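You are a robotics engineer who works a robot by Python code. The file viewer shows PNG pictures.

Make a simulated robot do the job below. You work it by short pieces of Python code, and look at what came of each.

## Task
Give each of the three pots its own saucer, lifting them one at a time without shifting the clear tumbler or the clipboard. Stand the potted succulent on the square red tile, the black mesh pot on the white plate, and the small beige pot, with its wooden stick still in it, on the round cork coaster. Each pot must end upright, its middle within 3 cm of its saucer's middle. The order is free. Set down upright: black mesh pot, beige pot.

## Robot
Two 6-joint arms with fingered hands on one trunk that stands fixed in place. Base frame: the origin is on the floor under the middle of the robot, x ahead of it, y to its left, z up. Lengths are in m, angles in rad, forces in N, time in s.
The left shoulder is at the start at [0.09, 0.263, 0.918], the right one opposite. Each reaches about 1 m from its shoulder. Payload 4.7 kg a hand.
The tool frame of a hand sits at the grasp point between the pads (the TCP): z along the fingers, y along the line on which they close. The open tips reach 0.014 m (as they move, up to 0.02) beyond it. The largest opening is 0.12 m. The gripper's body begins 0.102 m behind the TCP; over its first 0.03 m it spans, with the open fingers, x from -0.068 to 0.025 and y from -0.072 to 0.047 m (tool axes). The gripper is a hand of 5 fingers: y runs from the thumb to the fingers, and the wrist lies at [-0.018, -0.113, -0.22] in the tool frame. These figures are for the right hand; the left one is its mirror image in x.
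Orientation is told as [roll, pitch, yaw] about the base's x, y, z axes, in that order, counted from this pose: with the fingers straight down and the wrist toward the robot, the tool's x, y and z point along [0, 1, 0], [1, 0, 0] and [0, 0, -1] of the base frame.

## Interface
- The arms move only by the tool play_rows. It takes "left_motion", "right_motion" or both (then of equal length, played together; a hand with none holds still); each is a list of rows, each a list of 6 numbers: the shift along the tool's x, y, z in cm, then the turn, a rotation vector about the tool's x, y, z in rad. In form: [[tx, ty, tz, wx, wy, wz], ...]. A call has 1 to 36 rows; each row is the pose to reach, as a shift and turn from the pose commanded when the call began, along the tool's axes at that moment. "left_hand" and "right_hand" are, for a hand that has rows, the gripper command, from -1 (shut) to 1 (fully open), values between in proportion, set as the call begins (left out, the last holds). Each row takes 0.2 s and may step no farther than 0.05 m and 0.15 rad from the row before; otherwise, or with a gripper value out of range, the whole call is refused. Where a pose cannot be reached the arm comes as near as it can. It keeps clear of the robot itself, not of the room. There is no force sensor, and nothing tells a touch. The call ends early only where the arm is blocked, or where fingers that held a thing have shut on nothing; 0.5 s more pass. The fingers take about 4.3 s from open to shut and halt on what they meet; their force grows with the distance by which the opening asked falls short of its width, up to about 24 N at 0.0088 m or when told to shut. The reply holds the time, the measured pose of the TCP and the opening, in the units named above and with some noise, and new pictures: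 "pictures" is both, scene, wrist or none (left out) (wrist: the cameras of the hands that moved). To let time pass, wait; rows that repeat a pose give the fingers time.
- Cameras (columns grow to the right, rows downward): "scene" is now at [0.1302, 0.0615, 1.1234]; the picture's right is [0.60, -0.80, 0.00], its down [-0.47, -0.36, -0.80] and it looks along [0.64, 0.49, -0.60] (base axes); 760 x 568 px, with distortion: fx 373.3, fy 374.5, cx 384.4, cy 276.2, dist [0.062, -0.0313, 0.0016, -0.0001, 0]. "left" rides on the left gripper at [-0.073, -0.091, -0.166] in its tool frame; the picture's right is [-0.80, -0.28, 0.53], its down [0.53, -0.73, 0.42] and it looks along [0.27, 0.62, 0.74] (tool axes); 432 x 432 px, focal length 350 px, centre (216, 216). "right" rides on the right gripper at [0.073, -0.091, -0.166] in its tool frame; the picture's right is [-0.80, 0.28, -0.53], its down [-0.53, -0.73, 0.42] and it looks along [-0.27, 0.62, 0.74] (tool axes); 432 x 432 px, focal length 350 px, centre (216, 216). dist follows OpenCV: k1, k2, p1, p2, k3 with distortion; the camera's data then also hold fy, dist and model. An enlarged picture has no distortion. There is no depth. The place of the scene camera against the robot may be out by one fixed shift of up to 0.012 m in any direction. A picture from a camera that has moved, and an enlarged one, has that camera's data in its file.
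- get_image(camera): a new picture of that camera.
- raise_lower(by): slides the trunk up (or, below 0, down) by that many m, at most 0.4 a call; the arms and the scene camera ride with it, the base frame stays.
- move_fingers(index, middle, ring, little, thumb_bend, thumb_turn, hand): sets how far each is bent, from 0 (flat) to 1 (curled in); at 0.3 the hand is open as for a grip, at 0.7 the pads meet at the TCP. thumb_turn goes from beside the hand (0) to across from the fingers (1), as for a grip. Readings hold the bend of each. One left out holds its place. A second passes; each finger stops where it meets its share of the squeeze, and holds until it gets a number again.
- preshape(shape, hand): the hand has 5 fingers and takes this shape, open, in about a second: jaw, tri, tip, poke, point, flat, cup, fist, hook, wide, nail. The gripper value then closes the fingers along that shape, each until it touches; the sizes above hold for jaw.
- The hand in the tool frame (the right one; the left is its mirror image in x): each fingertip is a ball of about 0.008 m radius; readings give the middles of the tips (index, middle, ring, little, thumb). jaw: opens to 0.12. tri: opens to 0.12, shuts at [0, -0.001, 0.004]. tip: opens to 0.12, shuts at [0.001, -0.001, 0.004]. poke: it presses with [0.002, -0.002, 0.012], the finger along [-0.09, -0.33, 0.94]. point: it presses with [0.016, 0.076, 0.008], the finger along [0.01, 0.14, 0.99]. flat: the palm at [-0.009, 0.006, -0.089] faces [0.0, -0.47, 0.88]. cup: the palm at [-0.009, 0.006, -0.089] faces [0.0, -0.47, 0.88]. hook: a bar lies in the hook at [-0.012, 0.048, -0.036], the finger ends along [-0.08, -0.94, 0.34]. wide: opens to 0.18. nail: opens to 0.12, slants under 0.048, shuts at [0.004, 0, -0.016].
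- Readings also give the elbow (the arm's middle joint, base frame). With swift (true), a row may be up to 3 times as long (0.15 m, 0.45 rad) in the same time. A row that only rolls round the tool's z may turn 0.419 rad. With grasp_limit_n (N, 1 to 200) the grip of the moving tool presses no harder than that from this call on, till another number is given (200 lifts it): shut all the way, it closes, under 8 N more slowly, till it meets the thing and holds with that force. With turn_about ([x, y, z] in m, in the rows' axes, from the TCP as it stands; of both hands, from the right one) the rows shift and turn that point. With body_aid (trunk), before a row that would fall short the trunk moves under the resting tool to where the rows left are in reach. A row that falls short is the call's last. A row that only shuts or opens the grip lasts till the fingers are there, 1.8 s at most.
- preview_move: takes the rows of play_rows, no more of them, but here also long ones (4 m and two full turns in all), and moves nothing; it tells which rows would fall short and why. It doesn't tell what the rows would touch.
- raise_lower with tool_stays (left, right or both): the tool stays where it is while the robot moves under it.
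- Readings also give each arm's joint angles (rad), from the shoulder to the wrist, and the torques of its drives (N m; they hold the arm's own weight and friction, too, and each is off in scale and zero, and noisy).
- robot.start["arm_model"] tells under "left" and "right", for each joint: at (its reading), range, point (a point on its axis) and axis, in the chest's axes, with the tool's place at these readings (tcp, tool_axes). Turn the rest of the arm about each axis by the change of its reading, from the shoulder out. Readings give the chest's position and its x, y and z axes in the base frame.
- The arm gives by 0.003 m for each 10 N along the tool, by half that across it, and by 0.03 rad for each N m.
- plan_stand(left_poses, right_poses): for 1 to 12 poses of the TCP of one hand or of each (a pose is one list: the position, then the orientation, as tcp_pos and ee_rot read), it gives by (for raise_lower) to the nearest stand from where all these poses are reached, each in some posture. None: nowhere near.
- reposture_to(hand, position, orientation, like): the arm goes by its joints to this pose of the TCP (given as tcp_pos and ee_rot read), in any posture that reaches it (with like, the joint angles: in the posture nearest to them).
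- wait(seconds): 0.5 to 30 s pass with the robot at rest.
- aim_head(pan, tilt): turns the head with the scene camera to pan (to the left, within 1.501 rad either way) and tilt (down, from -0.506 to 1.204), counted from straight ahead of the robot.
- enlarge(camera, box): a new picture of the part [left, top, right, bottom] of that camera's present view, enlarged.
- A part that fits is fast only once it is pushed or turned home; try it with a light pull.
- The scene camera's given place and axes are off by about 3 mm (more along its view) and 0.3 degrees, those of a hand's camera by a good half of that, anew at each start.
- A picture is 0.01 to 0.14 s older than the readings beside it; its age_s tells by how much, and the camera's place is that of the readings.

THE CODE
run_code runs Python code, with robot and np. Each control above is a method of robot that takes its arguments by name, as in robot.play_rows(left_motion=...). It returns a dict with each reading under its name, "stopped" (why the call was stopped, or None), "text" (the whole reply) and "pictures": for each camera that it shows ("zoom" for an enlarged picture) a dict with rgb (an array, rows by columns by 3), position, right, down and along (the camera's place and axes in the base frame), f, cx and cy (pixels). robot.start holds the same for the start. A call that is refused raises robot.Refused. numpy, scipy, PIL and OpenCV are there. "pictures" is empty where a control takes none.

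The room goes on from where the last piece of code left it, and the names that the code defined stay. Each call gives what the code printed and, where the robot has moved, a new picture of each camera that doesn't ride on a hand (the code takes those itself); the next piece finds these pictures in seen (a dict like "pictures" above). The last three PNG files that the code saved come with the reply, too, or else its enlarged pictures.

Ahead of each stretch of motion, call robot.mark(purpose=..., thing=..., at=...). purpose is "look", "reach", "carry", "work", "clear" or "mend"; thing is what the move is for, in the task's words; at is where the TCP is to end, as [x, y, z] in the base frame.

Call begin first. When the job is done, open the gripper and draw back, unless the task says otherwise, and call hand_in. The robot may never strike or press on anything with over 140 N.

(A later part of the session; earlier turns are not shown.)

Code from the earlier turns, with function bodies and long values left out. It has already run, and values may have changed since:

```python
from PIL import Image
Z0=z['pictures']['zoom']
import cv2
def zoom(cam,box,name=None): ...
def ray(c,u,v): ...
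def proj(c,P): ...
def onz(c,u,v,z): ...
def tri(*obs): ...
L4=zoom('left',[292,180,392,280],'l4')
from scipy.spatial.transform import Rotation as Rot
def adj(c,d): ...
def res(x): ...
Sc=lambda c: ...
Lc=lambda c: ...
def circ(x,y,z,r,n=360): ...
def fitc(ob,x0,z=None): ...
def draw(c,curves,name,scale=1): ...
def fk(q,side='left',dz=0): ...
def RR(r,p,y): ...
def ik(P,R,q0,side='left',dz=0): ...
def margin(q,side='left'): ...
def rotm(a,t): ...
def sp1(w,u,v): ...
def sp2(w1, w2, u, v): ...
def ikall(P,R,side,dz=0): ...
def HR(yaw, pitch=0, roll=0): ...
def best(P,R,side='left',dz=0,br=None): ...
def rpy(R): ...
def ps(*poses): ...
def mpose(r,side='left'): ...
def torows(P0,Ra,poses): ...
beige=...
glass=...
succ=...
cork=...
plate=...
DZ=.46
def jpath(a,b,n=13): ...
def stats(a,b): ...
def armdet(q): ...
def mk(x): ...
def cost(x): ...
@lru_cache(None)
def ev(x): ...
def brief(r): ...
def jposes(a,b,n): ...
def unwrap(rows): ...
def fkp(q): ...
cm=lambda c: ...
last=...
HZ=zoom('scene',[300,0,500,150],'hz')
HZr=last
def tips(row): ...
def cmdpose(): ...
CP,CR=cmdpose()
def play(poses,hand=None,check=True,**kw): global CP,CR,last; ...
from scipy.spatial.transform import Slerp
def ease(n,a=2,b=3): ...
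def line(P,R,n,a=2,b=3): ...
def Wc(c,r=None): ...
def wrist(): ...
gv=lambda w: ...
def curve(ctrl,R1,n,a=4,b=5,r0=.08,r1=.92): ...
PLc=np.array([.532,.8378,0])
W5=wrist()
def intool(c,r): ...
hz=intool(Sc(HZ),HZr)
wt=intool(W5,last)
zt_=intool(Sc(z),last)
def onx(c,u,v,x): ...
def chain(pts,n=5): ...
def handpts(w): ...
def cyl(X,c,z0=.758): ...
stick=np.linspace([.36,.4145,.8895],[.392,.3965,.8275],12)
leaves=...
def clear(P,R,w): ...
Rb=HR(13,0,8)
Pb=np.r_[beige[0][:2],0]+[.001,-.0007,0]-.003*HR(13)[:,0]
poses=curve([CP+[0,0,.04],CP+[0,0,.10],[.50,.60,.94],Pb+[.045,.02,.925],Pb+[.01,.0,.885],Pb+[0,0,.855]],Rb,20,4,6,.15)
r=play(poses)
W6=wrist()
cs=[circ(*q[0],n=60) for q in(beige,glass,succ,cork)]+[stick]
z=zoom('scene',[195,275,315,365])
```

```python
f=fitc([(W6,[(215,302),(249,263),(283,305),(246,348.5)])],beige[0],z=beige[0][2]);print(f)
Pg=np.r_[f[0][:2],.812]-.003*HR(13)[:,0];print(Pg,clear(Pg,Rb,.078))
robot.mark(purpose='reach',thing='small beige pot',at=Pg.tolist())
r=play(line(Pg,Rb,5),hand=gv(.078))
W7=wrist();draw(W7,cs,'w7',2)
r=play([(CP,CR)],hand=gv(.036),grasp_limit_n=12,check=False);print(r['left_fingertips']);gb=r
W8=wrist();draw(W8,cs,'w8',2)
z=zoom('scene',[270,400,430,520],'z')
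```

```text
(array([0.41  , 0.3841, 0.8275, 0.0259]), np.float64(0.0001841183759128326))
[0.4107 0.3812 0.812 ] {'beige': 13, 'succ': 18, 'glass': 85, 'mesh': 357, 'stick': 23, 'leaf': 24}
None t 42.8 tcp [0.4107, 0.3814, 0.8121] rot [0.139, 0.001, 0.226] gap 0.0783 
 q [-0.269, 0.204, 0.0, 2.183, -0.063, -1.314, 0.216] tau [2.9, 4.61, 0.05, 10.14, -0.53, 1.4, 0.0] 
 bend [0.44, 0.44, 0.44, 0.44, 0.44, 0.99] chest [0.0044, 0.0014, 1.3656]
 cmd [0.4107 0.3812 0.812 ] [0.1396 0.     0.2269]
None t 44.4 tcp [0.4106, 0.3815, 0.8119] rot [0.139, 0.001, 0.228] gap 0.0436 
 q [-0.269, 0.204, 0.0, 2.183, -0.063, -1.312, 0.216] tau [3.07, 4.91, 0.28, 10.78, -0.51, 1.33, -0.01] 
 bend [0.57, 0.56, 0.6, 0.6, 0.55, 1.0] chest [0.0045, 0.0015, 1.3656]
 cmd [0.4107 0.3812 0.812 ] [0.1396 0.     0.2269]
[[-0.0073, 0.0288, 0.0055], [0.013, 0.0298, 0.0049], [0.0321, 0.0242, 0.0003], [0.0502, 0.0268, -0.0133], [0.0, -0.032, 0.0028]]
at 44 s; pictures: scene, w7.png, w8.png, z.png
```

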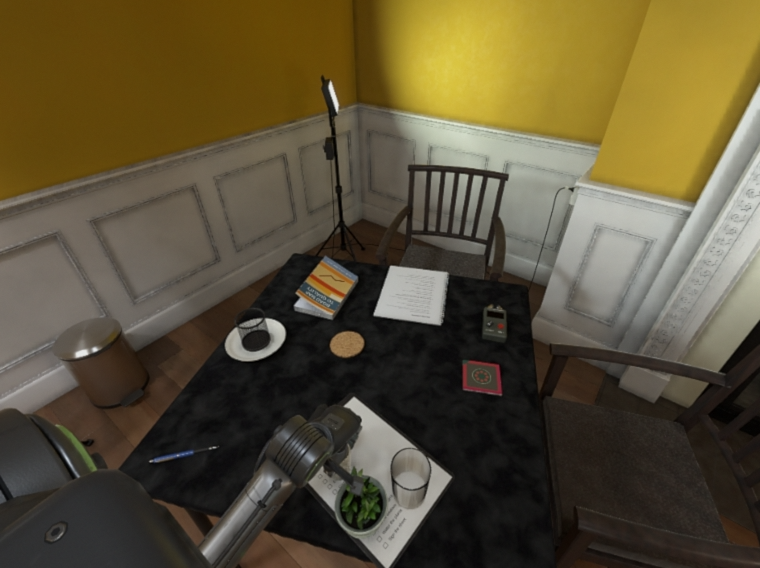

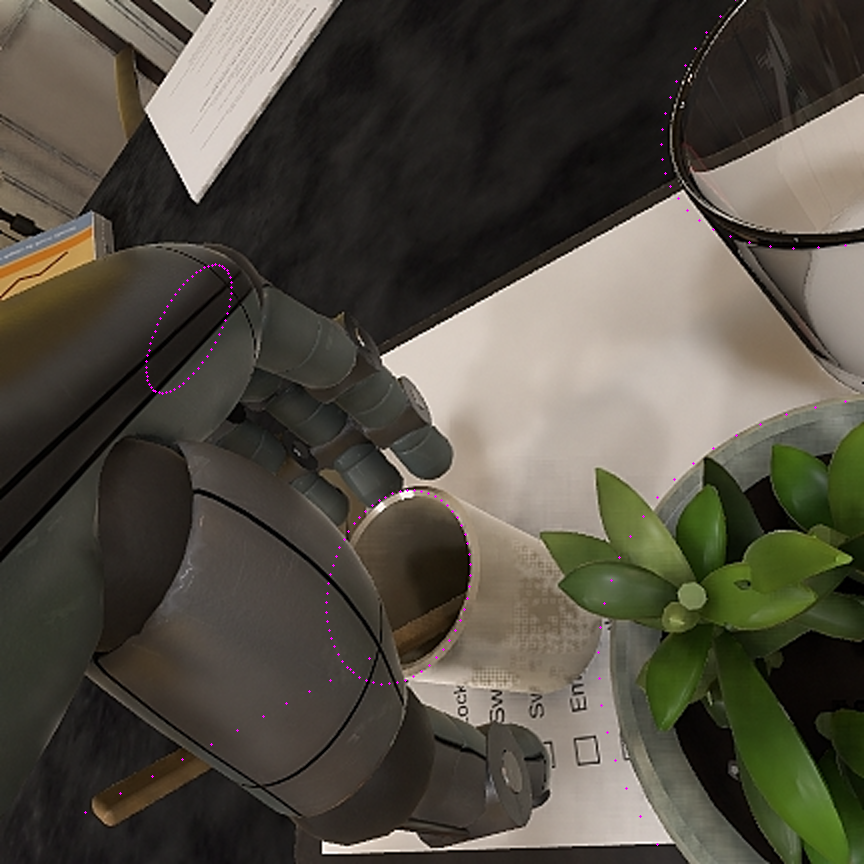

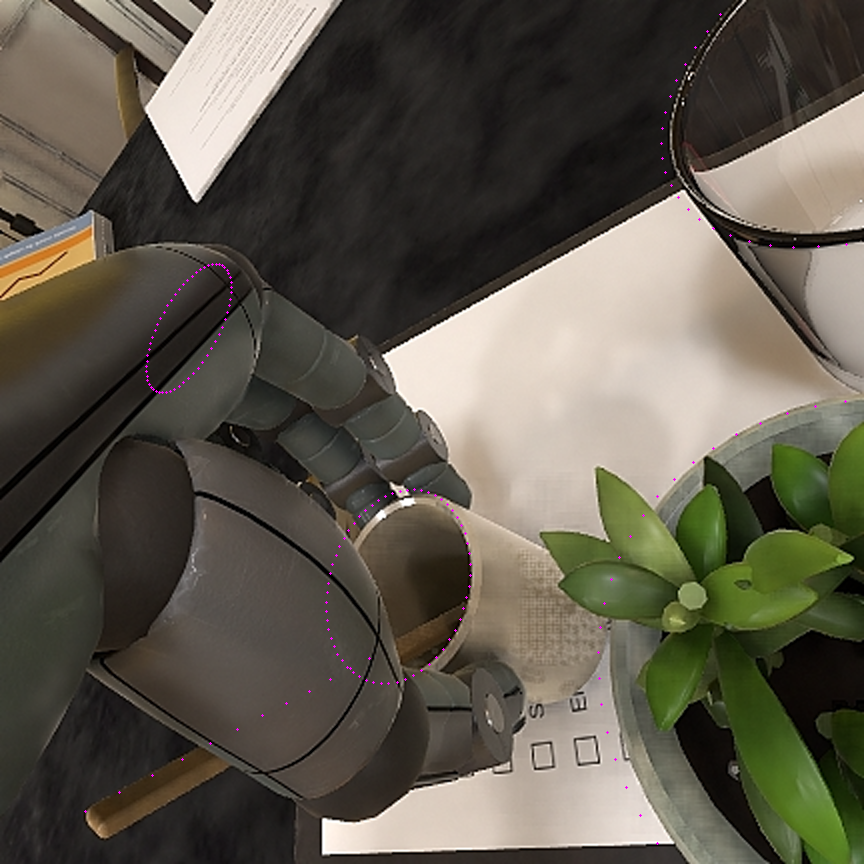

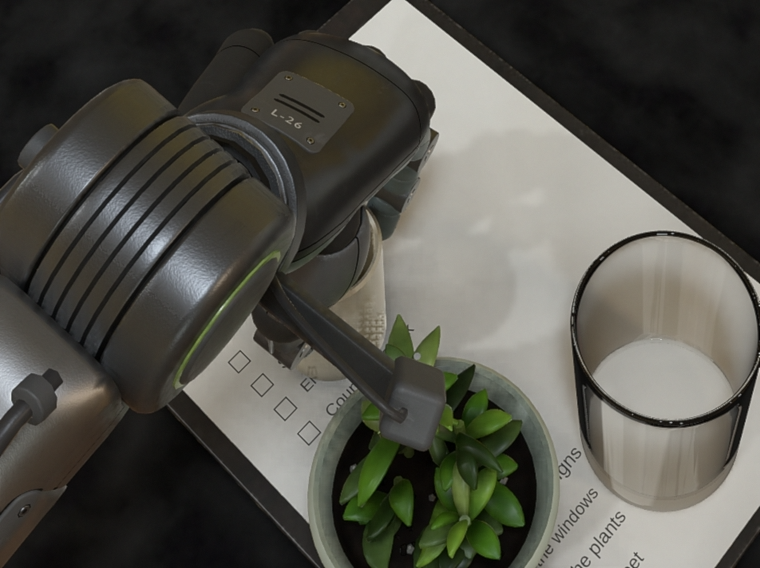

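```python
Rc=HR(25,0,8);CKc=np.array([.686,.6152,0]);Pc=CKc-.003*HR(25)[:,0]+.002*HR(25)[:,1]
poses=curve([CP+[0,0,.03],CP+[.012,.012,.07],[.55,.49,.89],Pc+[-.01,-.01,.885],Pc+[0,0,.85],Pc+[0,0,.827]],Rc,18,5,6,.15)
robot.mark(purpose='carry',thing='small beige pot',at=(Pc+[0,0,.812]).tolist())
r=play(poses);print(r['left_fingertips'])
W9=wrist();Pt,Rt=mpose(last);pc=Pt+.003*HR(25)[:,0]-.002*HR(25)[:,1]
cs=[circ(*cork[0],n=90),circ(pc[0],pc[1],pc[2]+.0155,.0258,40),circ(pc[0],pc[1],pc[2]-.054,.0255,40)]
draw(W9,cs,'w9',2);z=zoom('scene',[285,285,405,375]);draw(Sc(z),cs,'z')
```

```text
None t 48.4 tcp [0.6914, 0.6124, 0.8256] rot [0.139, -0.001, 0.434] gap 0.0421 
 q [0.394, 0.613, 0.0, 1.182, 0.234, -1.054, 0.368] tau [20.19, 18.12, -0.17, 9.23, -0.75, 1.38, 0.08] 
 bend [0.57, 0.56, 0.61, 0.6, 0.55, 1.0] chest [0.0067, 0.0034, 1.3651]
 cmd [0.6891 0.6133 0.827 ] [0.1396 0.     0.4363]
[[-0.0077, 0.0278, 0.0044], [0.013, 0.0298, 0.0049], [0.0321, 0.0227, 0.0005], [0.0494, 0.0267, -0.0135], [0.0, -0.032, 0.0028]]
at 48 s; pictures: scene, w9.png, z.png
```

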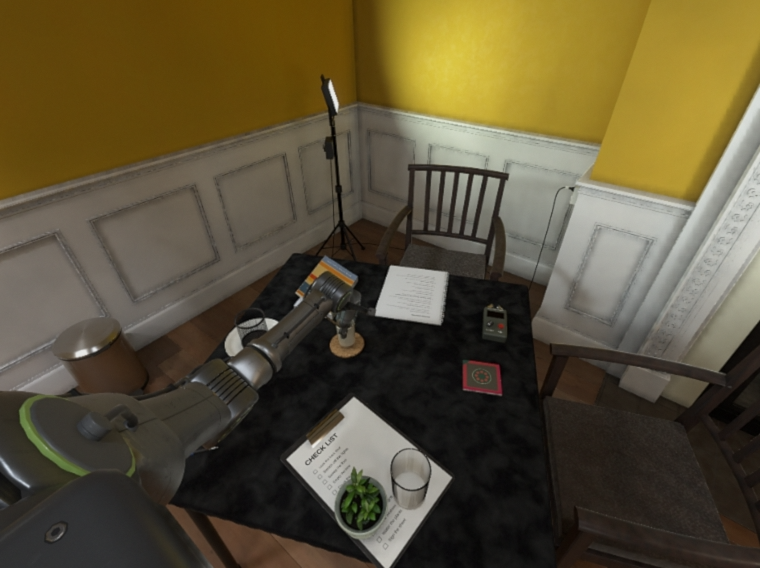

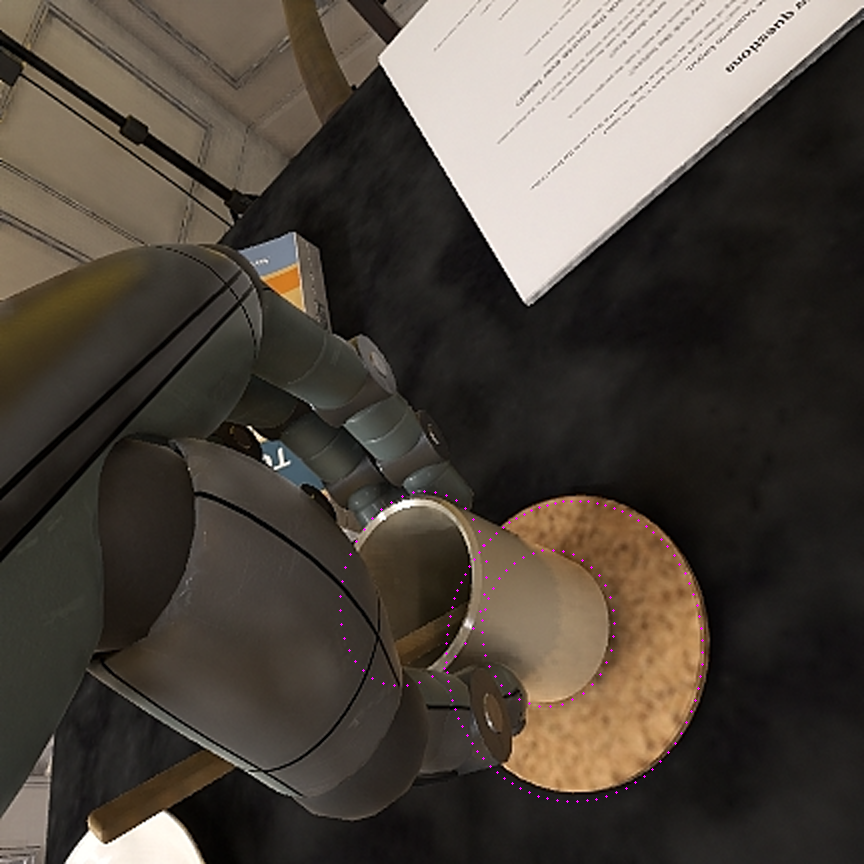

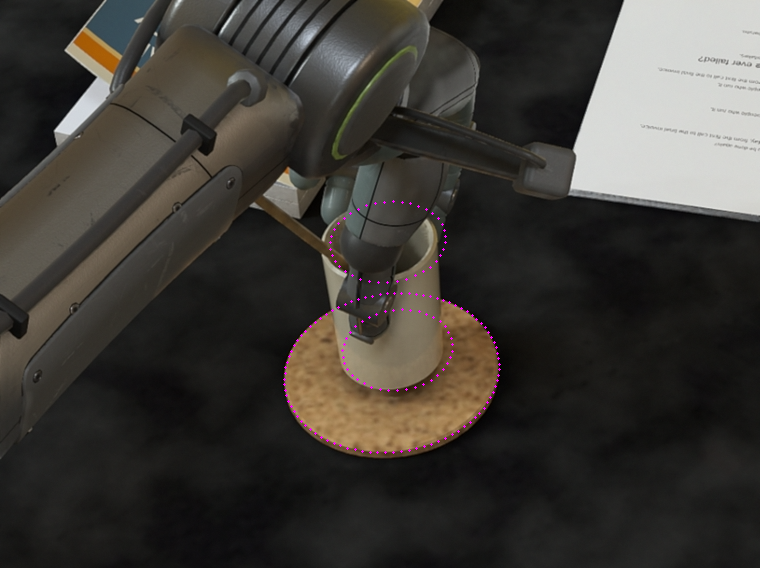

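```python
Pd=Pc+[0,0,.8118]
robot.mark(purpose='carry',thing='small beige pot',at=Pd.tolist())
r=play(line(Pd,Rc,5,1,4))
W10=wrist();draw(W10,cs[:1],'w10',2);z=zoom('scene',[285,285,405,375]);draw(Sc(z),[cs[0],circ(*cork[0][:3],.0255,30)],'z')
# move beige + stick in the model
Rz=rotm([0,0,1],np.radians(12));b0=np.r_[beige[0][:2],0];beige0=beige
stick=(stick-b0)@Rz.T+CKc;beige=(np.array([*CKc[:2],.828,.026]),0)
for y in(30,40,50):
  for ro in(-15,-25,-35):
    R=HR(y,0,ro);P=np.r_[succ[0][:2],.806]-.004*HR(y)[:,0];m,q=best(P+[0,0,.04],R,dz=DZ,br=-1);print(y,ro,clear(P,R,.12),round(m,2),np.round(q,2))
S5=zoom('scene',[300,440,460,560],'s5')
```

```text
None t 49.7 tcp [0.6907, 0.6125, 0.8131] rot [0.141, -0.003, 0.434] gap 0.0425 
 q [0.396, 0.6, 0.0, 1.143, 0.222, -1.018, 0.365] tau [19.29, 16.26, 0.21, 7.78, -0.44, 0.95, -0.01] 
 bend [0.57, 0.56, 0.61, 0.6, 0.55, 1.0] chest [0.0062, 0.0029, 1.3652]
 cmd [0.6891 0.6133 0.8118] [0.1396 0.     0.4363]
30 -15 {'beige': 346, 'succ': 2, 'glass': 27, 'mesh': 441, 'stick': 348, 'leaf': -4} 0.15 [-0.43 -0.02  0.    2.36 -0.03 -1.26  0.48]
30 -25 {'beige': 346, 'succ': 2, 'glass': 27, 'mesh': 441, 'stick': 347, 'leaf': -4} 0.18 [-0.48  0.11  0.    2.33  0.16 -1.1   0.62]
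30 -35 {'beige': 346, 'succ': 1, 'glass': 27, 'mesh': 440, 'stick': 347, 'leaf': -2} 0.24 [-0.53  0.2   0.    2.27  0.35 -0.9   0.69]
40 -15 {'beige': 351, 'succ': 2, 'glass': 39, 'mesh': 440, 'stick': 352, 'leaf': -5} 0.15 [-0.44 -0.13  0.    2.36 -0.2  -1.26  0.57]
40 -25 {'beige': 351, 'succ': 2, 'glass': 39, 'mesh': 440, 'stick': 352, 'leaf': -4} 0.17 [-0.5  -0.01  0.    2.34 -0.01 -1.11  0.71]
40 -35 {'beige': 351, 'succ': 1, 'glass': 39, 'mesh': 440, 'stick': 353, 'leaf': -7} 0.22 [-0.56  0.08  0.    2.29  0.16 -0.9   0.8 ]
50 -15 {'beige': 353, 'succ': 2, 'glass': 51, 'mesh': 443, 'stick': 357, 'leaf': -6} 0.16 [-0.44 -0.23  0.    2.35 -0.36 -1.25  0.67]
50 -25 {'beige': 353, 'succ': 2, 'glass': 51, 'mesh': 443, 'stick': 357, 'leaf': -7} 0.17 [-0.51 -0.14  0.    2.35 -0.19 -1.1   0.79]
50 -35 {'beige': 353, 'succ': 1, 'glass': 50, 'mesh': 442, 'stick': 357, 'leaf': -4} 0.21 [-0.58 -0.06  0.    2.31 -0.03 -0.9   0.9 ]
at 50 s; pictures: scene, w10.png, z.png, s5.png
```

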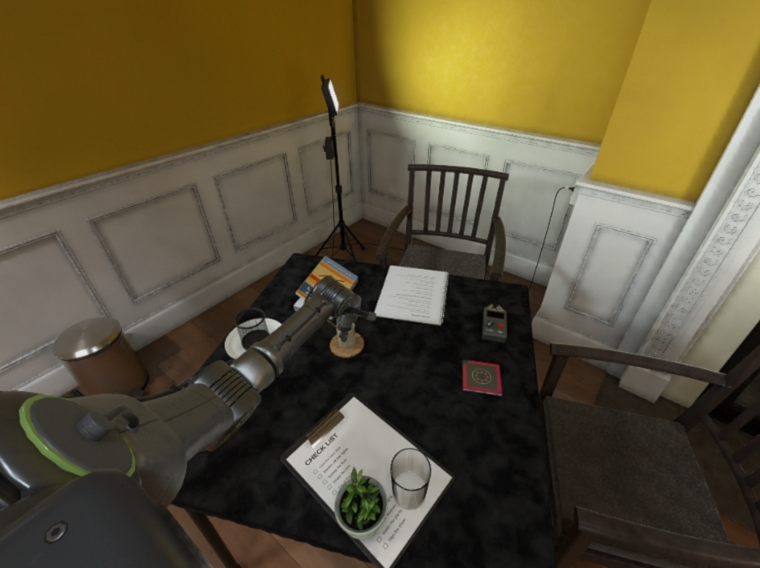

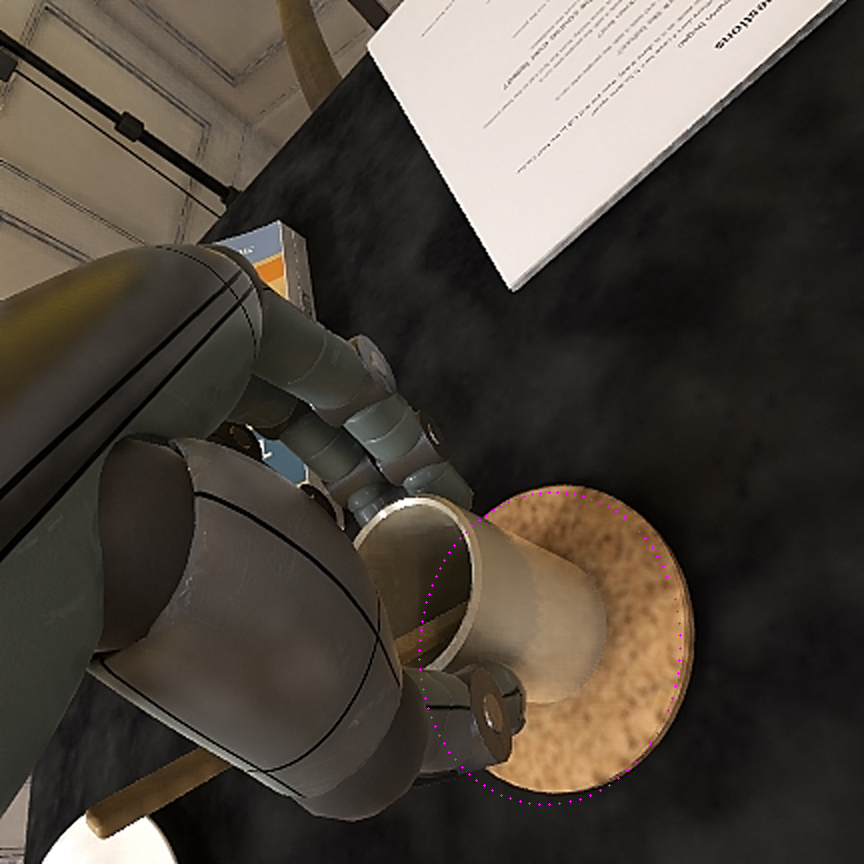

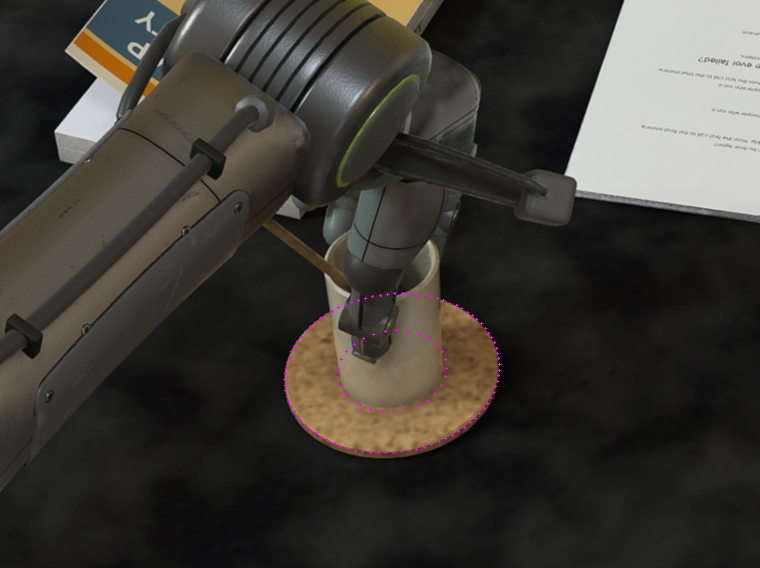

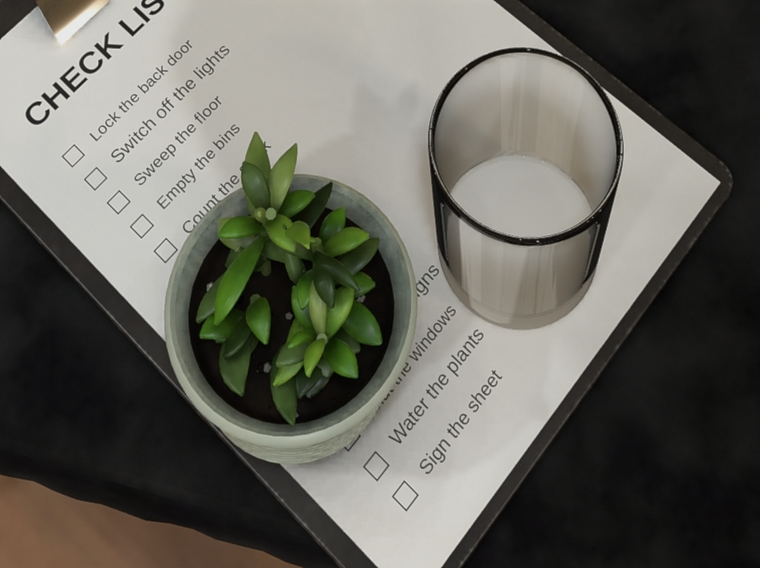

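```python
g=np.mgrid[.30:.43:.002,.22:.355:.002,.824:.89:.002].reshape(3,-1).T;keep=np.ones(len(g),bool)
for c,dl in((Sc(Z0),3),(Lc(L4),5),(Sc(S5),3),(W7,5),(W6,5)):
    im=cv2.GaussianBlur(c['rgb'],(0,0),.8).astype(float);m=((im[...,1]>im[...,2]*1.4+3)&(im[...,1]>im[...,0]*1.03)).astype(np.uint8)
    m=cv2.dilate(cv2.morphologyEx(m,cv2.MORPH_CLOSE,np.ones((7,7))),np.ones((dl,dl)))
    uv=np.round(proj(c,g)).astype(int);ins=(uv[:,0]>=0)&(uv[:,0]<m.shape[1])&(uv[:,1]>=0)&(uv[:,1]<m.shape[0])
    k=np.ones(len(g),bool);k[ins]=m[uv[ins,1],uv[ins,0]]>0;keep&=k
LV=np.vstack([g[keep],leaves[:11]]);print(len(LV),LV[:,2].max())
from scipy.spatial import cKDTree
LT=cKDTree(LV)
im=np.zeros((700,700,3),np.uint8);SC=np.array([.3652,.2865])
for p in LV[np.argsort(LV[:,2])]:
    col=cv2.applyColorMap(np.uint8([[np.clip((p[2]-.82)/.06*255,0,255)]]),cv2.COLORMAP_JET)[0,0][::-1]
    cv2.circle(im,(int(350-(p[1]-SC[1])*5000),int(350-(p[0]-SC[0])*5000)),6,tuple(map(int,col)),-1)
cv2.circle(im,(350,350),248,(255,255,255),1);Image.fromarray(im).save('a.png')
prof=[(.758,.037),(.775,.041),(.795,.044),(.812,.046),(.8175,.0496)]
draw(Sc(Z0),[circ(*succ[0][:2],z_,r_,70) for z_,r_ in prof],'b',1.8)
```

```text
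19470 0.8899999999999999
at 50 s; pictures: a.png, b.png
```

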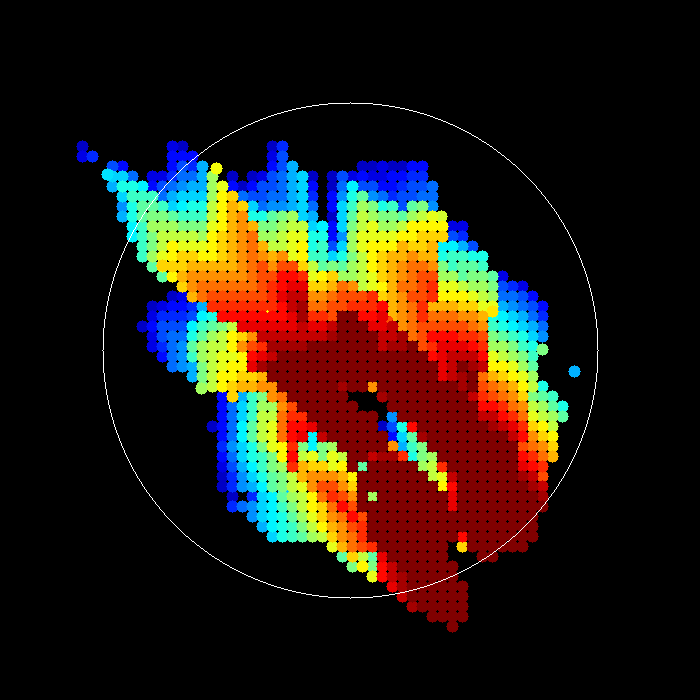

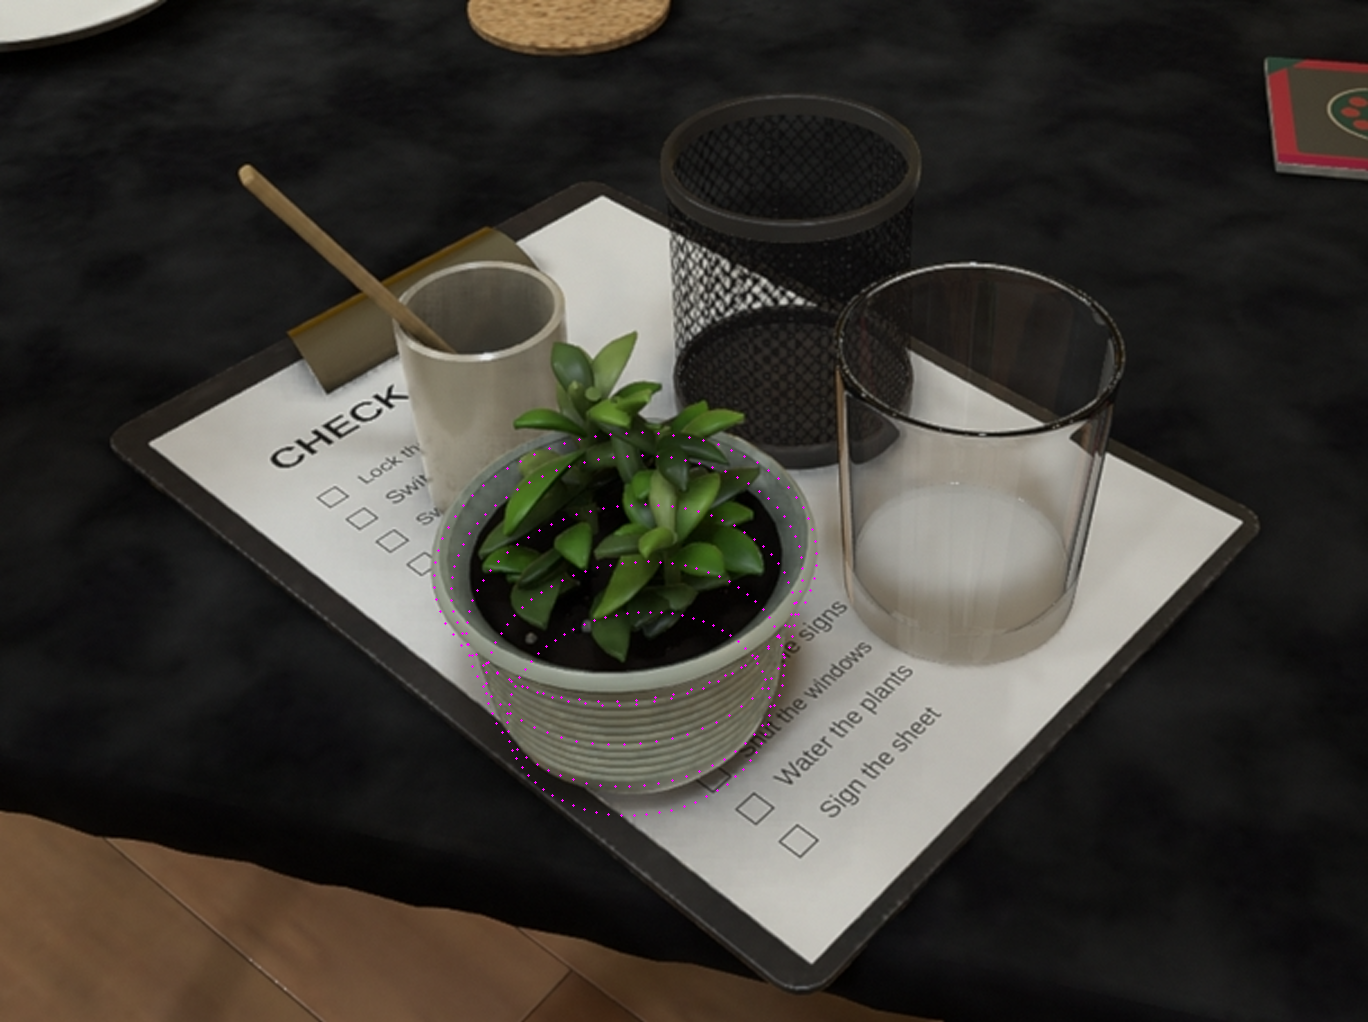

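```python
for a,b in(((595,615),(273,386)),((622,660),(293,424)),((762,570),(380,347)),((595,553),(276,365)),((724,568),(358,377)),((722,478),(353,289)),((484,563),(200,338)),((585,566),(267,345)),((660,388),(310,248))):
    print(tri((Sc(Z0),a[0]/1.8,a[1]/1.8),(Sc(S5),*b)))
u=(LV[:,:2]-SC)@np.array([np.cos(.77),np.sin(.77)])
LV2=LV[LV[:,2]<np.minimum(.863,.860+.55*np.minimum(u+.005,0)+.003)];LT=cKDTree(LV2)
def clearS(P,R,w):
    H=handpts(w);X=P+H[:,:3]@R.T;rr=H[:,3];rad=np.hypot(*(X[:,:2]-SC).T)
    d=dict(leaf=(LT.query(X)[0]-rr).min(),glass=(cyl(X,glass[0])-rr).min(),tab=(X[:,2]-rr).min()-.758,rim=(np.hypot(rad-.0466,X[:,2]-.821)-.003-rr).min(),body=(cyl(X,[*SC,.818,.043])-rr).min())
    return {k:int(round(v*1000)) for k,v in d.items()}
for y,ros in((15,(-25,-45,-60)),(25,(-45,-60)),(40,(-50,-65)),(55,(-50,-65)),(70,(-50,-65)),(-85,(0,20,40)),(-95,(0,20,40)),(-105,(10,25,40)),(-115,(20,40))):
  for ro in ros:
    R=HR(y,0,ro);P=np.r_[SC,.806]-.003*HR(y)[:,0]-.004*R[:,2]*[1,1,0];m,q=best(P+[0,0,.04],R,dz=DZ,br=-1);c=clearS(P,R,.084)
    print(y,ro,clearS(P,R,.12),'shut',c['leaf'],c['rim'],round(m,2),None if q is None else np.round(q,2))
```

```text
(array([0.336 , 0.2715, 0.8286]), [0.0003, 0.0003])
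(array([0.3313, 0.2583, 0.8256]), [0.0001, 0.0001])
(array([0.3701, 0.2467, 0.8317]), [0.0002, 0.0002])
(array([0.3362, 0.2692, 0.8505]), [0.0, 0.0])
(array([0.3518, 0.243 , 0.849 ]), [0.0001, 0.0001])
(array([0.3743, 0.2626, 0.8504]), [0.0005, 0.0005])
(array([0.3312, 0.3042, 0.8304]), [0.0003, 0.0003])
(array([0.3441, 0.2815, 0.8328]), [0.0, 0.0])
(array([0.3685, 0.277 , 0.8754]), [0.0012, 0.0012])
15 -25 {'leaf': 2, 'glass': 11, 'tab': 24, 'rim': 2, 'body': 9} shut -4 -7 0.23 [-0.45  0.28  0.    2.29  0.43 -1.08  0.46]
15 -45 {'leaf': -1, 'glass': 12, 'tab': 15, 'rim': 2, 'body': 9} shut -3 -5 0.4 [-0.5   0.42  0.    2.11  0.94 -0.73  0.37]
15 -60 {'leaf': 0, 'glass': 13, 'tab': 4, 'rim': 3, 'body': 10} shut -3 -3 0.58 [-0.5   0.45  0.    1.93  1.5  -0.62  0.01]
25 -45 {'leaf': -3, 'glass': 23, 'tab': 15, 'rim': 2, 'body': 9} shut -8 -5 0.35 [-0.55  0.33  0.    2.16  0.7  -0.69  0.57]
25 -60 {'leaf': -1, 'glass': 25, 'tab': 4, 'rim': 3, 'body': 10} shut -7 -3 0.52 [-0.56  0.37  0.    1.99  1.3  -0.5   0.18]
40 -50 {'leaf': -6, 'glass': 42, 'tab': 12, 'rim': 2, 'body': 9} shut -10 -5 0.34 [-0.62  0.17  0.    2.17  0.47 -0.56  0.78]
40 -65 {'leaf': -5, 'glass': 43, 'tab': 0, 'rim': 4, 'body': 10} shut -5 -3 0.51 [-0.63  0.21  0.    2.    1.21 -0.31  0.24]
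55 -50 {'leaf': -1, 'glass': 59, 'tab': 12, 'rim': 2, 'body': 9} shut -2 -5 0.31 [-0.66 -0.04  0.    2.2   0.09 -0.54  1.03]
55 -65 {'leaf': 1, 'glass': 60, 'tab': 0, 'rim': 4, 'body': 10} shut 0 -3 0.42 [-0.69  0.02  0.    2.04  0.63 -0.2   0.71]
70 -50 {'leaf': 6, 'glass': 70, 'tab': 12, 'rim': 2, 'body': 9} shut 2 -5 0.14 [-0.69 -0.26  0.    2.2  -0.29 -0.51  1.28]
70 -65 {'leaf': 10, 'glass': 71, 'tab': 0, 'rim': 4, 'body': 10} shut 6 -3 0.21 [-0.72 -0.2   0.    2.05 -0.36 -0.15  1.58]
-85 0 {'leaf': 10, 'glass': -8, 'tab': 34, 'rim': 2, 'body': 9} shut 5 -7 0.31 [-0.1   0.44  0.    2.08  1.09 -1.7  -1.13]
-85 20 {'leaf': 11, 'glass': 7, 'tab': 32, 'rim': 3, 'body': 10} shut 5 -6 0.3 [-0.28  0.42  0.    2.22  0.98 -1.4  -1.37]
-85 40 {'leaf': 13, 'glass': 23, 'tab': 31, 'rim': 4, 'body': 11} shut 5 -5 0.28 [-0.47  0.36  0.    2.24  0.97 -1.05 -1.74]
-95 0 {'leaf': 6, 'glass': 1, 'tab': 34, 'rim': 2, 'body': 9} shut 1 -7 0.2 [-0.05  0.42  0.    2.04  1.12 -1.81 -1.27]
-95 20 {'leaf': 10, 'glass': 19, 'tab': 32, 'rim': 3, 'body': 10} shut 3 -6 0.34 [-0.24  0.46  0.    2.17  1.08 -1.48 -1.51]
-95 40 {'leaf': 15, 'glass': 35, 'tab': 31, 'rim': 4, 'body': 11} shut 5 -5 0.33 [-0.42  0.45  0.    2.19  1.13 -1.11 -1.88]
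-105 10 {'leaf': 9, 'glass': 22, 'tab': 33, 'rim': 2, 'body': 9} shut 1 -7 0.25 [-0.1   0.44  0.    2.07  1.14 -1.76 -1.51]
-105 25 {'leaf': 10, 'glass': 35, 'tab': 32, 'rim': 3, 'body': 10} shut 3 -6 0.38 [-0.24  0.49  0.    2.14  1.18 -1.48 -1.72]
-105 40 {'leaf': 13, 'glass': 47, 'tab': 31, 'rim': 4, 'body': 11} shut 2 -5 0.38 [-0.37  0.5   0.    2.13  1.27 -1.2  -2.01]
-115 20 {'leaf': 8, 'glass': 42, 'tab': 32, 'rim': 3, 'body': 10} shut 3 -6 0.32 [-0.14  0.48  0.    2.07  1.21 -1.69 -1.77]
-115 40 {'leaf': 11, 'glass': 59, 'tab': 31, 'rim': 4, 'body': 11} shut 3 -5 0.44 [-0.31  0.54  0.    2.07  1.37 -1.32 -2.14]
at 50 s; pictures: none, as the robot has not moved
```

```python
YS=-102;Rs=HR(YS,0,20);Ps=np.r_[SC,0]-.0045*HR(YS)[:,0]-.003*HR(YS)[:,1];ZS=.809
Pspre=Ps+[-.006,0,.862]
posesA=curve([CP+[0,0,.04],CP+[.0,-.005,.11],[.54,.45,.95],Ps+[.01,.045,.925],Ps+[-.008,0,.895],Pspre],Rs,26,4,6,.1,.93)
def retime(poses,R1,r0,r1):
    sl=Slerp([0,1],Rot.from_matrix([CR,R1]));n=len(poses);e=np.r_[np.zeros(r0),ease(n-r0-r1,3,3),np.ones(r1)]
    return [(P,sl(min(1,u)).as_matrix()) for (P,_),u in zip(poses,e)]
posesA=retime(posesA,Rs,5,3)
for P,R in posesA:
    c=clear(P,R,.10);m,q=best(P,R,dz=DZ,br=-1);print(P,c['beige'],c['stick'],clearS(P,R,.12),round(m,2))
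print(clearS(Ps+[0,0,ZS],Rs,.12),clearS(Ps+[0,0,ZS],Rs,.09))
TLc=np.array([.8185,.2465,0]);YT=-40;Rt_=HR(YT,0,20);Ptl=TLc-.0045*HR(YT)[:,0]-.003*HR(YT)[:,1]
print(best(Ptl+[0,0,ZS],Rt_,dz=DZ,br=-1))
rows=unwrap(torows(CP,CR,posesA+[(Ps+[0,0,ZS],Rs),(Ps+[0,.02,.86],Rs),(np.array([.46,.39,.88]),HR(-85,0,20)),(Ptl+[0,0,.87],Rt_),(Ptl+[0,0,ZS-.003],Rt_)]))
st=np.diff(np.vstack([np.zeros(6),rows[:26]]),axis=0);print(np.linalg.norm(st[:,:3],axis=1).max(),np.linalg.norm(st[:,3:],axis=1).max())
print(robot.preview_move(left_motion=rows)['text'])
```

```text
[0.6891 0.6133 0.8183] 20 25 {'leaf': 320, 'glass': 330, 'tab': 45, 'rim': 338, 'body': 344} 0.99
[0.689  0.613  0.8314] 22 26 {'leaf': 320, 'glass': 330, 'tab': 59, 'rim': 337, 'body': 344} 0.95
[0.6881 0.6115 0.851 ] 28 28 {'leaf': 319, 'glass': 329, 'tab': 78, 'rim': 337, 'body': 344} 0.9
[0.6839 0.6059 0.8761] 42 36 {'leaf': 315, 'glass': 324, 'tab': 103, 'rim': 333, 'body': 340} 0.82
[0.6743 0.5945 0.8975] 57 51 {'leaf': 304, 'glass': 312, 'tab': 125, 'rim': 322, 'body': 329} 0.74
[0.6601 0.5786 0.9124] 70 61 {'leaf': 289, 'glass': 296, 'tab': 140, 'rim': 306, 'body': 314} 0.69
[0.6436 0.5608 0.9222] 82 60 {'leaf': 272, 'glass': 280, 'tab': 150, 'rim': 289, 'body': 296} 0.68
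[0.6262 0.5424 0.929 ] 94 68 {'leaf': 256, 'glass': 267, 'tab': 157, 'rim': 273, 'body': 280} 0.7
[0.6082 0.5241 0.9338] 109 83 {'leaf': 240, 'glass': 255, 'tab': 161, 'rim': 257, 'body': 265} 0.71
[0.5897 0.5058 0.9372] 125 104 {'leaf': 225, 'glass': 244, 'tab': 164, 'rim': 243, 'body': 250} 0.63
[0.5708 0.4879 0.9395] 145 127 {'leaf': 211, 'glass': 233, 'tab': 166, 'rim': 229, 'body': 236} 0.57
[0.5515 0.4702 0.9407] 168 151 {'leaf': 197, 'glass': 218, 'tab': 167, 'rim': 215, 'body': 223} 0.52
[0.5318 0.453  0.9412] 193 178 {'leaf': 185, 'glass': 186, 'tab': 167, 'rim': 202, 'body': 210} 0.47
[0.5116 0.4363 0.9407] 220 206 {'leaf': 172, 'glass': 156, 'tab': 166, 'rim': 190, 'body': 198} 0.43
[0.4911 0.42   0.9395] 248 235 {'leaf': 155, 'glass': 128, 'tab': 165, 'rim': 170, 'body': 178} 0.4
[0.4705 0.404  0.9375] 277 255 {'leaf': 125, 'glass': 104, 'tab': 164, 'rim': 144, 'body': 151} 0.37
[0.4499 0.3881 0.9347] 297 273 {'leaf': 98, 'glass': 85, 'tab': 161, 'rim': 120, 'body': 127} 0.34
[0.4294 0.3722 0.931 ] 313 290 {'leaf': 75, 'glass': 74, 'tab': 158, 'rim': 101, 'body': 108} 0.32
[0.4095 0.356  0.9262] 329 308 {'leaf': 59, 'glass': 67, 'tab': 154, 'rim': 89, 'body': 95} 0.3
[0.3906 0.339  0.92  ] 345 326 {'leaf': 44, 'glass': 66, 'tab': 148, 'rim': 83, 'body': 88} 0.28
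[0.3737 0.3209 0.9113] 361 345 {'leaf': 38, 'glass': 65, 'tab': 138, 'rim': 73, 'body': 78} 0.27
[0.3626 0.3059 0.9003] 373 360 {'leaf': 38, 'glass': 64, 'tab': 127, 'rim': 61, 'body': 67} 0.27
[0.3569 0.296  0.8872] 379 369 {'leaf': 33, 'glass': 61, 'tab': 113, 'rim': 49, 'body': 56} 0.29
[0.3553 0.2917 0.875 ] 382 374 {'leaf': 26, 'glass': 55, 'tab': 101, 'rim': 39, 'body': 46} 0.3
[0.3552 0.2905 0.8664] 382 375 {'leaf': 21, 'glass': 51, 'tab': 92, 'rim': 32, 'body': 39} 0.32
[0.3554 0.2904 0.862 ] 381 375 {'leaf': 19, 'glass': 49, 'tab': 88, 'rim': 28, 'body': 36} 0.33
{'leaf': 9, 'glass': 27, 'tab': 35, 'rim': 6, 'body': 13} {'leaf': 3, 'glass': 22, 'tab': 35, 'rim': -5, 'body': -1}
(np.float64(0.5524207750481864), array([ 0.6457,  0.151 ,  0.    ,  0.9668,  0.3315, -0.882 , -0.7747]))
2.6183699963868032 0.13887668793266422
every row is in reach
left fingertips at the last pose, as now bent (base frame): [[0.832, 0.223, 0.799], [0.846, 0.236, 0.805], [0.851, 0.253, 0.817], [0.861, 0.261, 0.836], [0.79, 0.266, 0.803]]
at 50 s; pictures: scene
```

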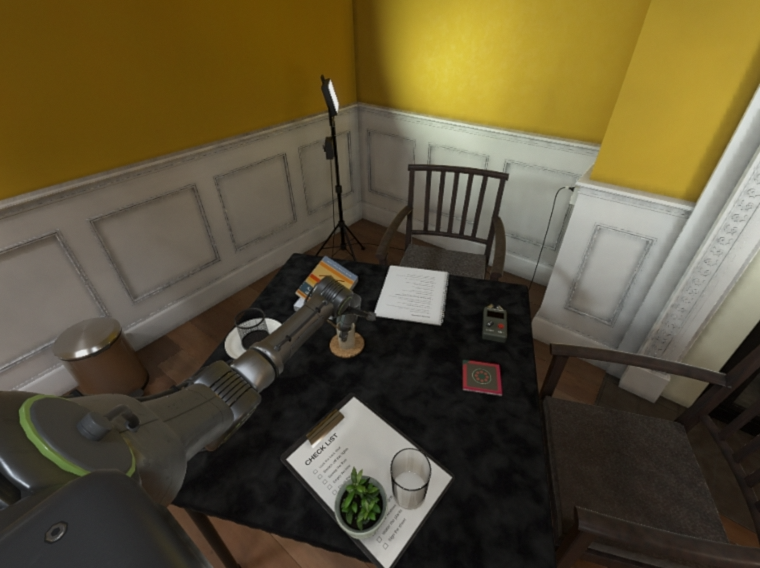

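```python
mc=min(clear(P,R,.12)['stick'] for P,R in posesA);print(mc);assert mc>12
robot.mark(purpose='clear',thing='small beige pot',at=CP.tolist())
r=play([(CP,CR)],hand=gv(.072),check=False)
assert r['left_finger_gap']>.066
robot.mark(purpose='reach',thing='potted succulent',at=(Ps+[0,0,ZS]).tolist())
r=play(posesA,hand=1)
W11=wrist();cs=[circ(*SC,.8217,.0496,60),circ(*glass[0],n=60)]
draw(W11,cs,'w11',2);z=zoom('scene',[285,285,405,375]);draw(Sc(z),[circ(*cork[0],n=40),circ(*cork[0][:3],.0255,30)],'z')
z=zoom('scene',[280,430,460,565]);draw(Sc(z),cs,'z2')
```

```text
26
None t 51.4 tcp [0.6907, 0.6125, 0.811] rot [0.139, -0.001, 0.434] gap 0.0706 
 q [0.398, 0.599, 0.0, 1.138, 0.223, -1.014, 0.363] tau [20.07, 18.34, -0.07, 9.22, -0.58, 1.21, 0.0] 
 bend [0.46, 0.46, 0.46, 0.46, 0.47, 1.0] chest [0.0065, 0.0032, 1.3651]
 cmd [0.6891 0.6133 0.8118] [0.1396 0.     0.4363]
None t 57.0 tcp [0.3568, 0.2896, 0.8625] rot [0.347, 0.002, -1.781] gap 0.1178 
 q [-0.211, 0.501, 0.0, 2.196, 1.161, -1.548, -1.55] tau [4.34, 8.87, 0.08, 7.84, 1.14, 0.7, -0.04] 
 bend [0.31, 0.3, 0.3, 0.3, 0.31, 0.97] chest [0.0052, 0.0011, 1.3646]
 cmd [0.3554 0.2904 0.862 ] [ 0.3491 -0.     -1.7802]
at 57 s; pictures: scene, w11.png, z.png, z2.png
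```

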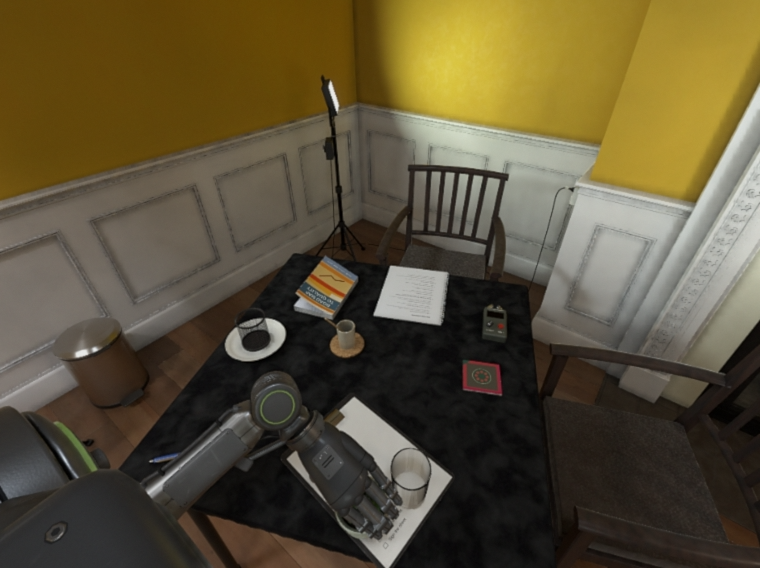

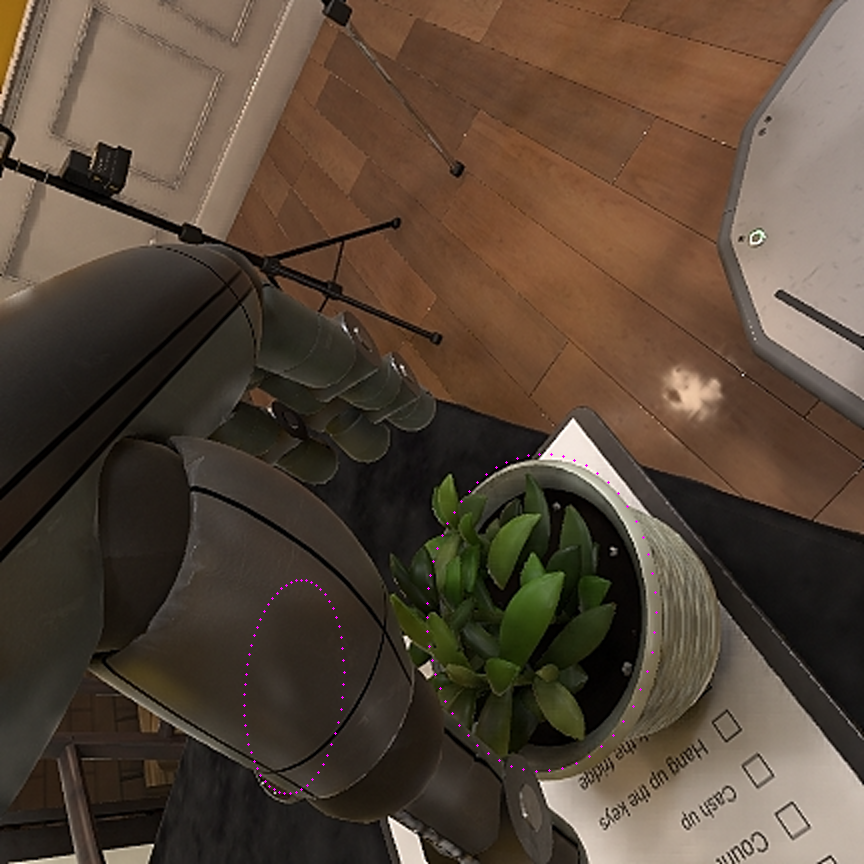

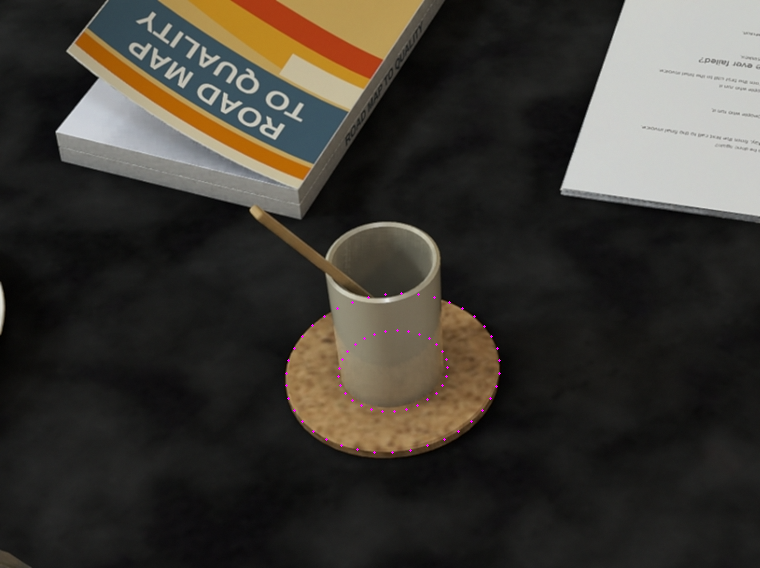

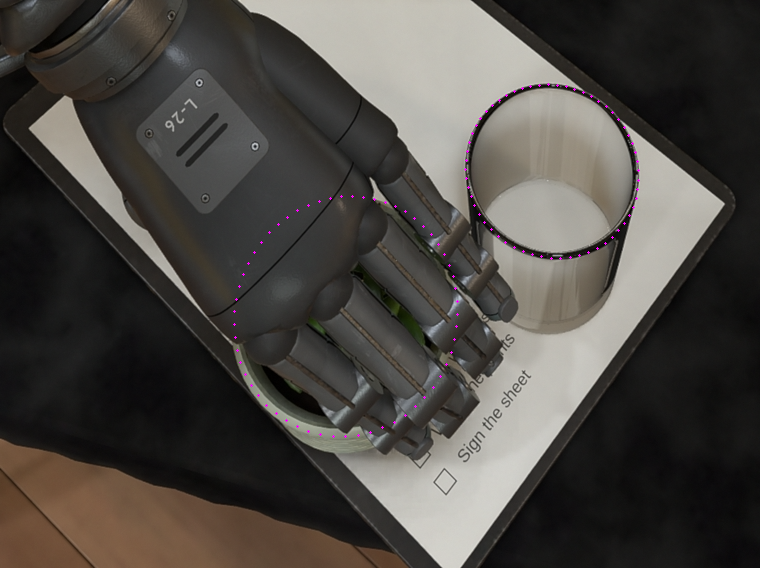

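```python
f=fitc([(W11,[(272,229.5),(300,240),(330,305),(325,345),(300,380),(275,389),(240,243)])],succ[0],z=.8205);print(f)
SC=np.array([.3645,.2885]);Ps=np.r_[SC,0]-.0045*HR(YS)[:,0]-.003*HR(YS)[:,1]
Pg=Ps+[-.0007,.0005,ZS]
robot.mark(purpose='reach',thing='potted succulent',at=Pg.tolist())
r=play(line(Pg,Rs,6))
W12=wrist();cs=[circ(*SC,.8217,.0496,60),circ(*glass[0],n=60)];draw(W12,cs,'w12',2)
z=zoom('scene',[280,430,460,565]);draw(Sc(z),cs,'z2')
```

```text
(array([0.3664, 0.2885, 0.8205, 0.0499]), np.float64(0.0004732249574497874))
None t 58.8 tcp [0.3611, 0.2921, 0.8081] rot [0.345, 0.002, -1.78] gap 0.1178 
 q [-0.227, 0.429, 0.0, 2.053, 1.105, -1.513, -1.709] tau [3.96, 8.6, 0.09, 8.55, 1.37, 0.58, 0.03] 
 bend [0.31, 0.3, 0.3, 0.3, 0.31, 0.97] chest [0.0052, 0.001, 1.3646]
 cmd [0.36   0.2929 0.809 ] [ 0.3491 -0.     -1.7802]
at 59 s; pictures: scene, w12.png, z2.png
```

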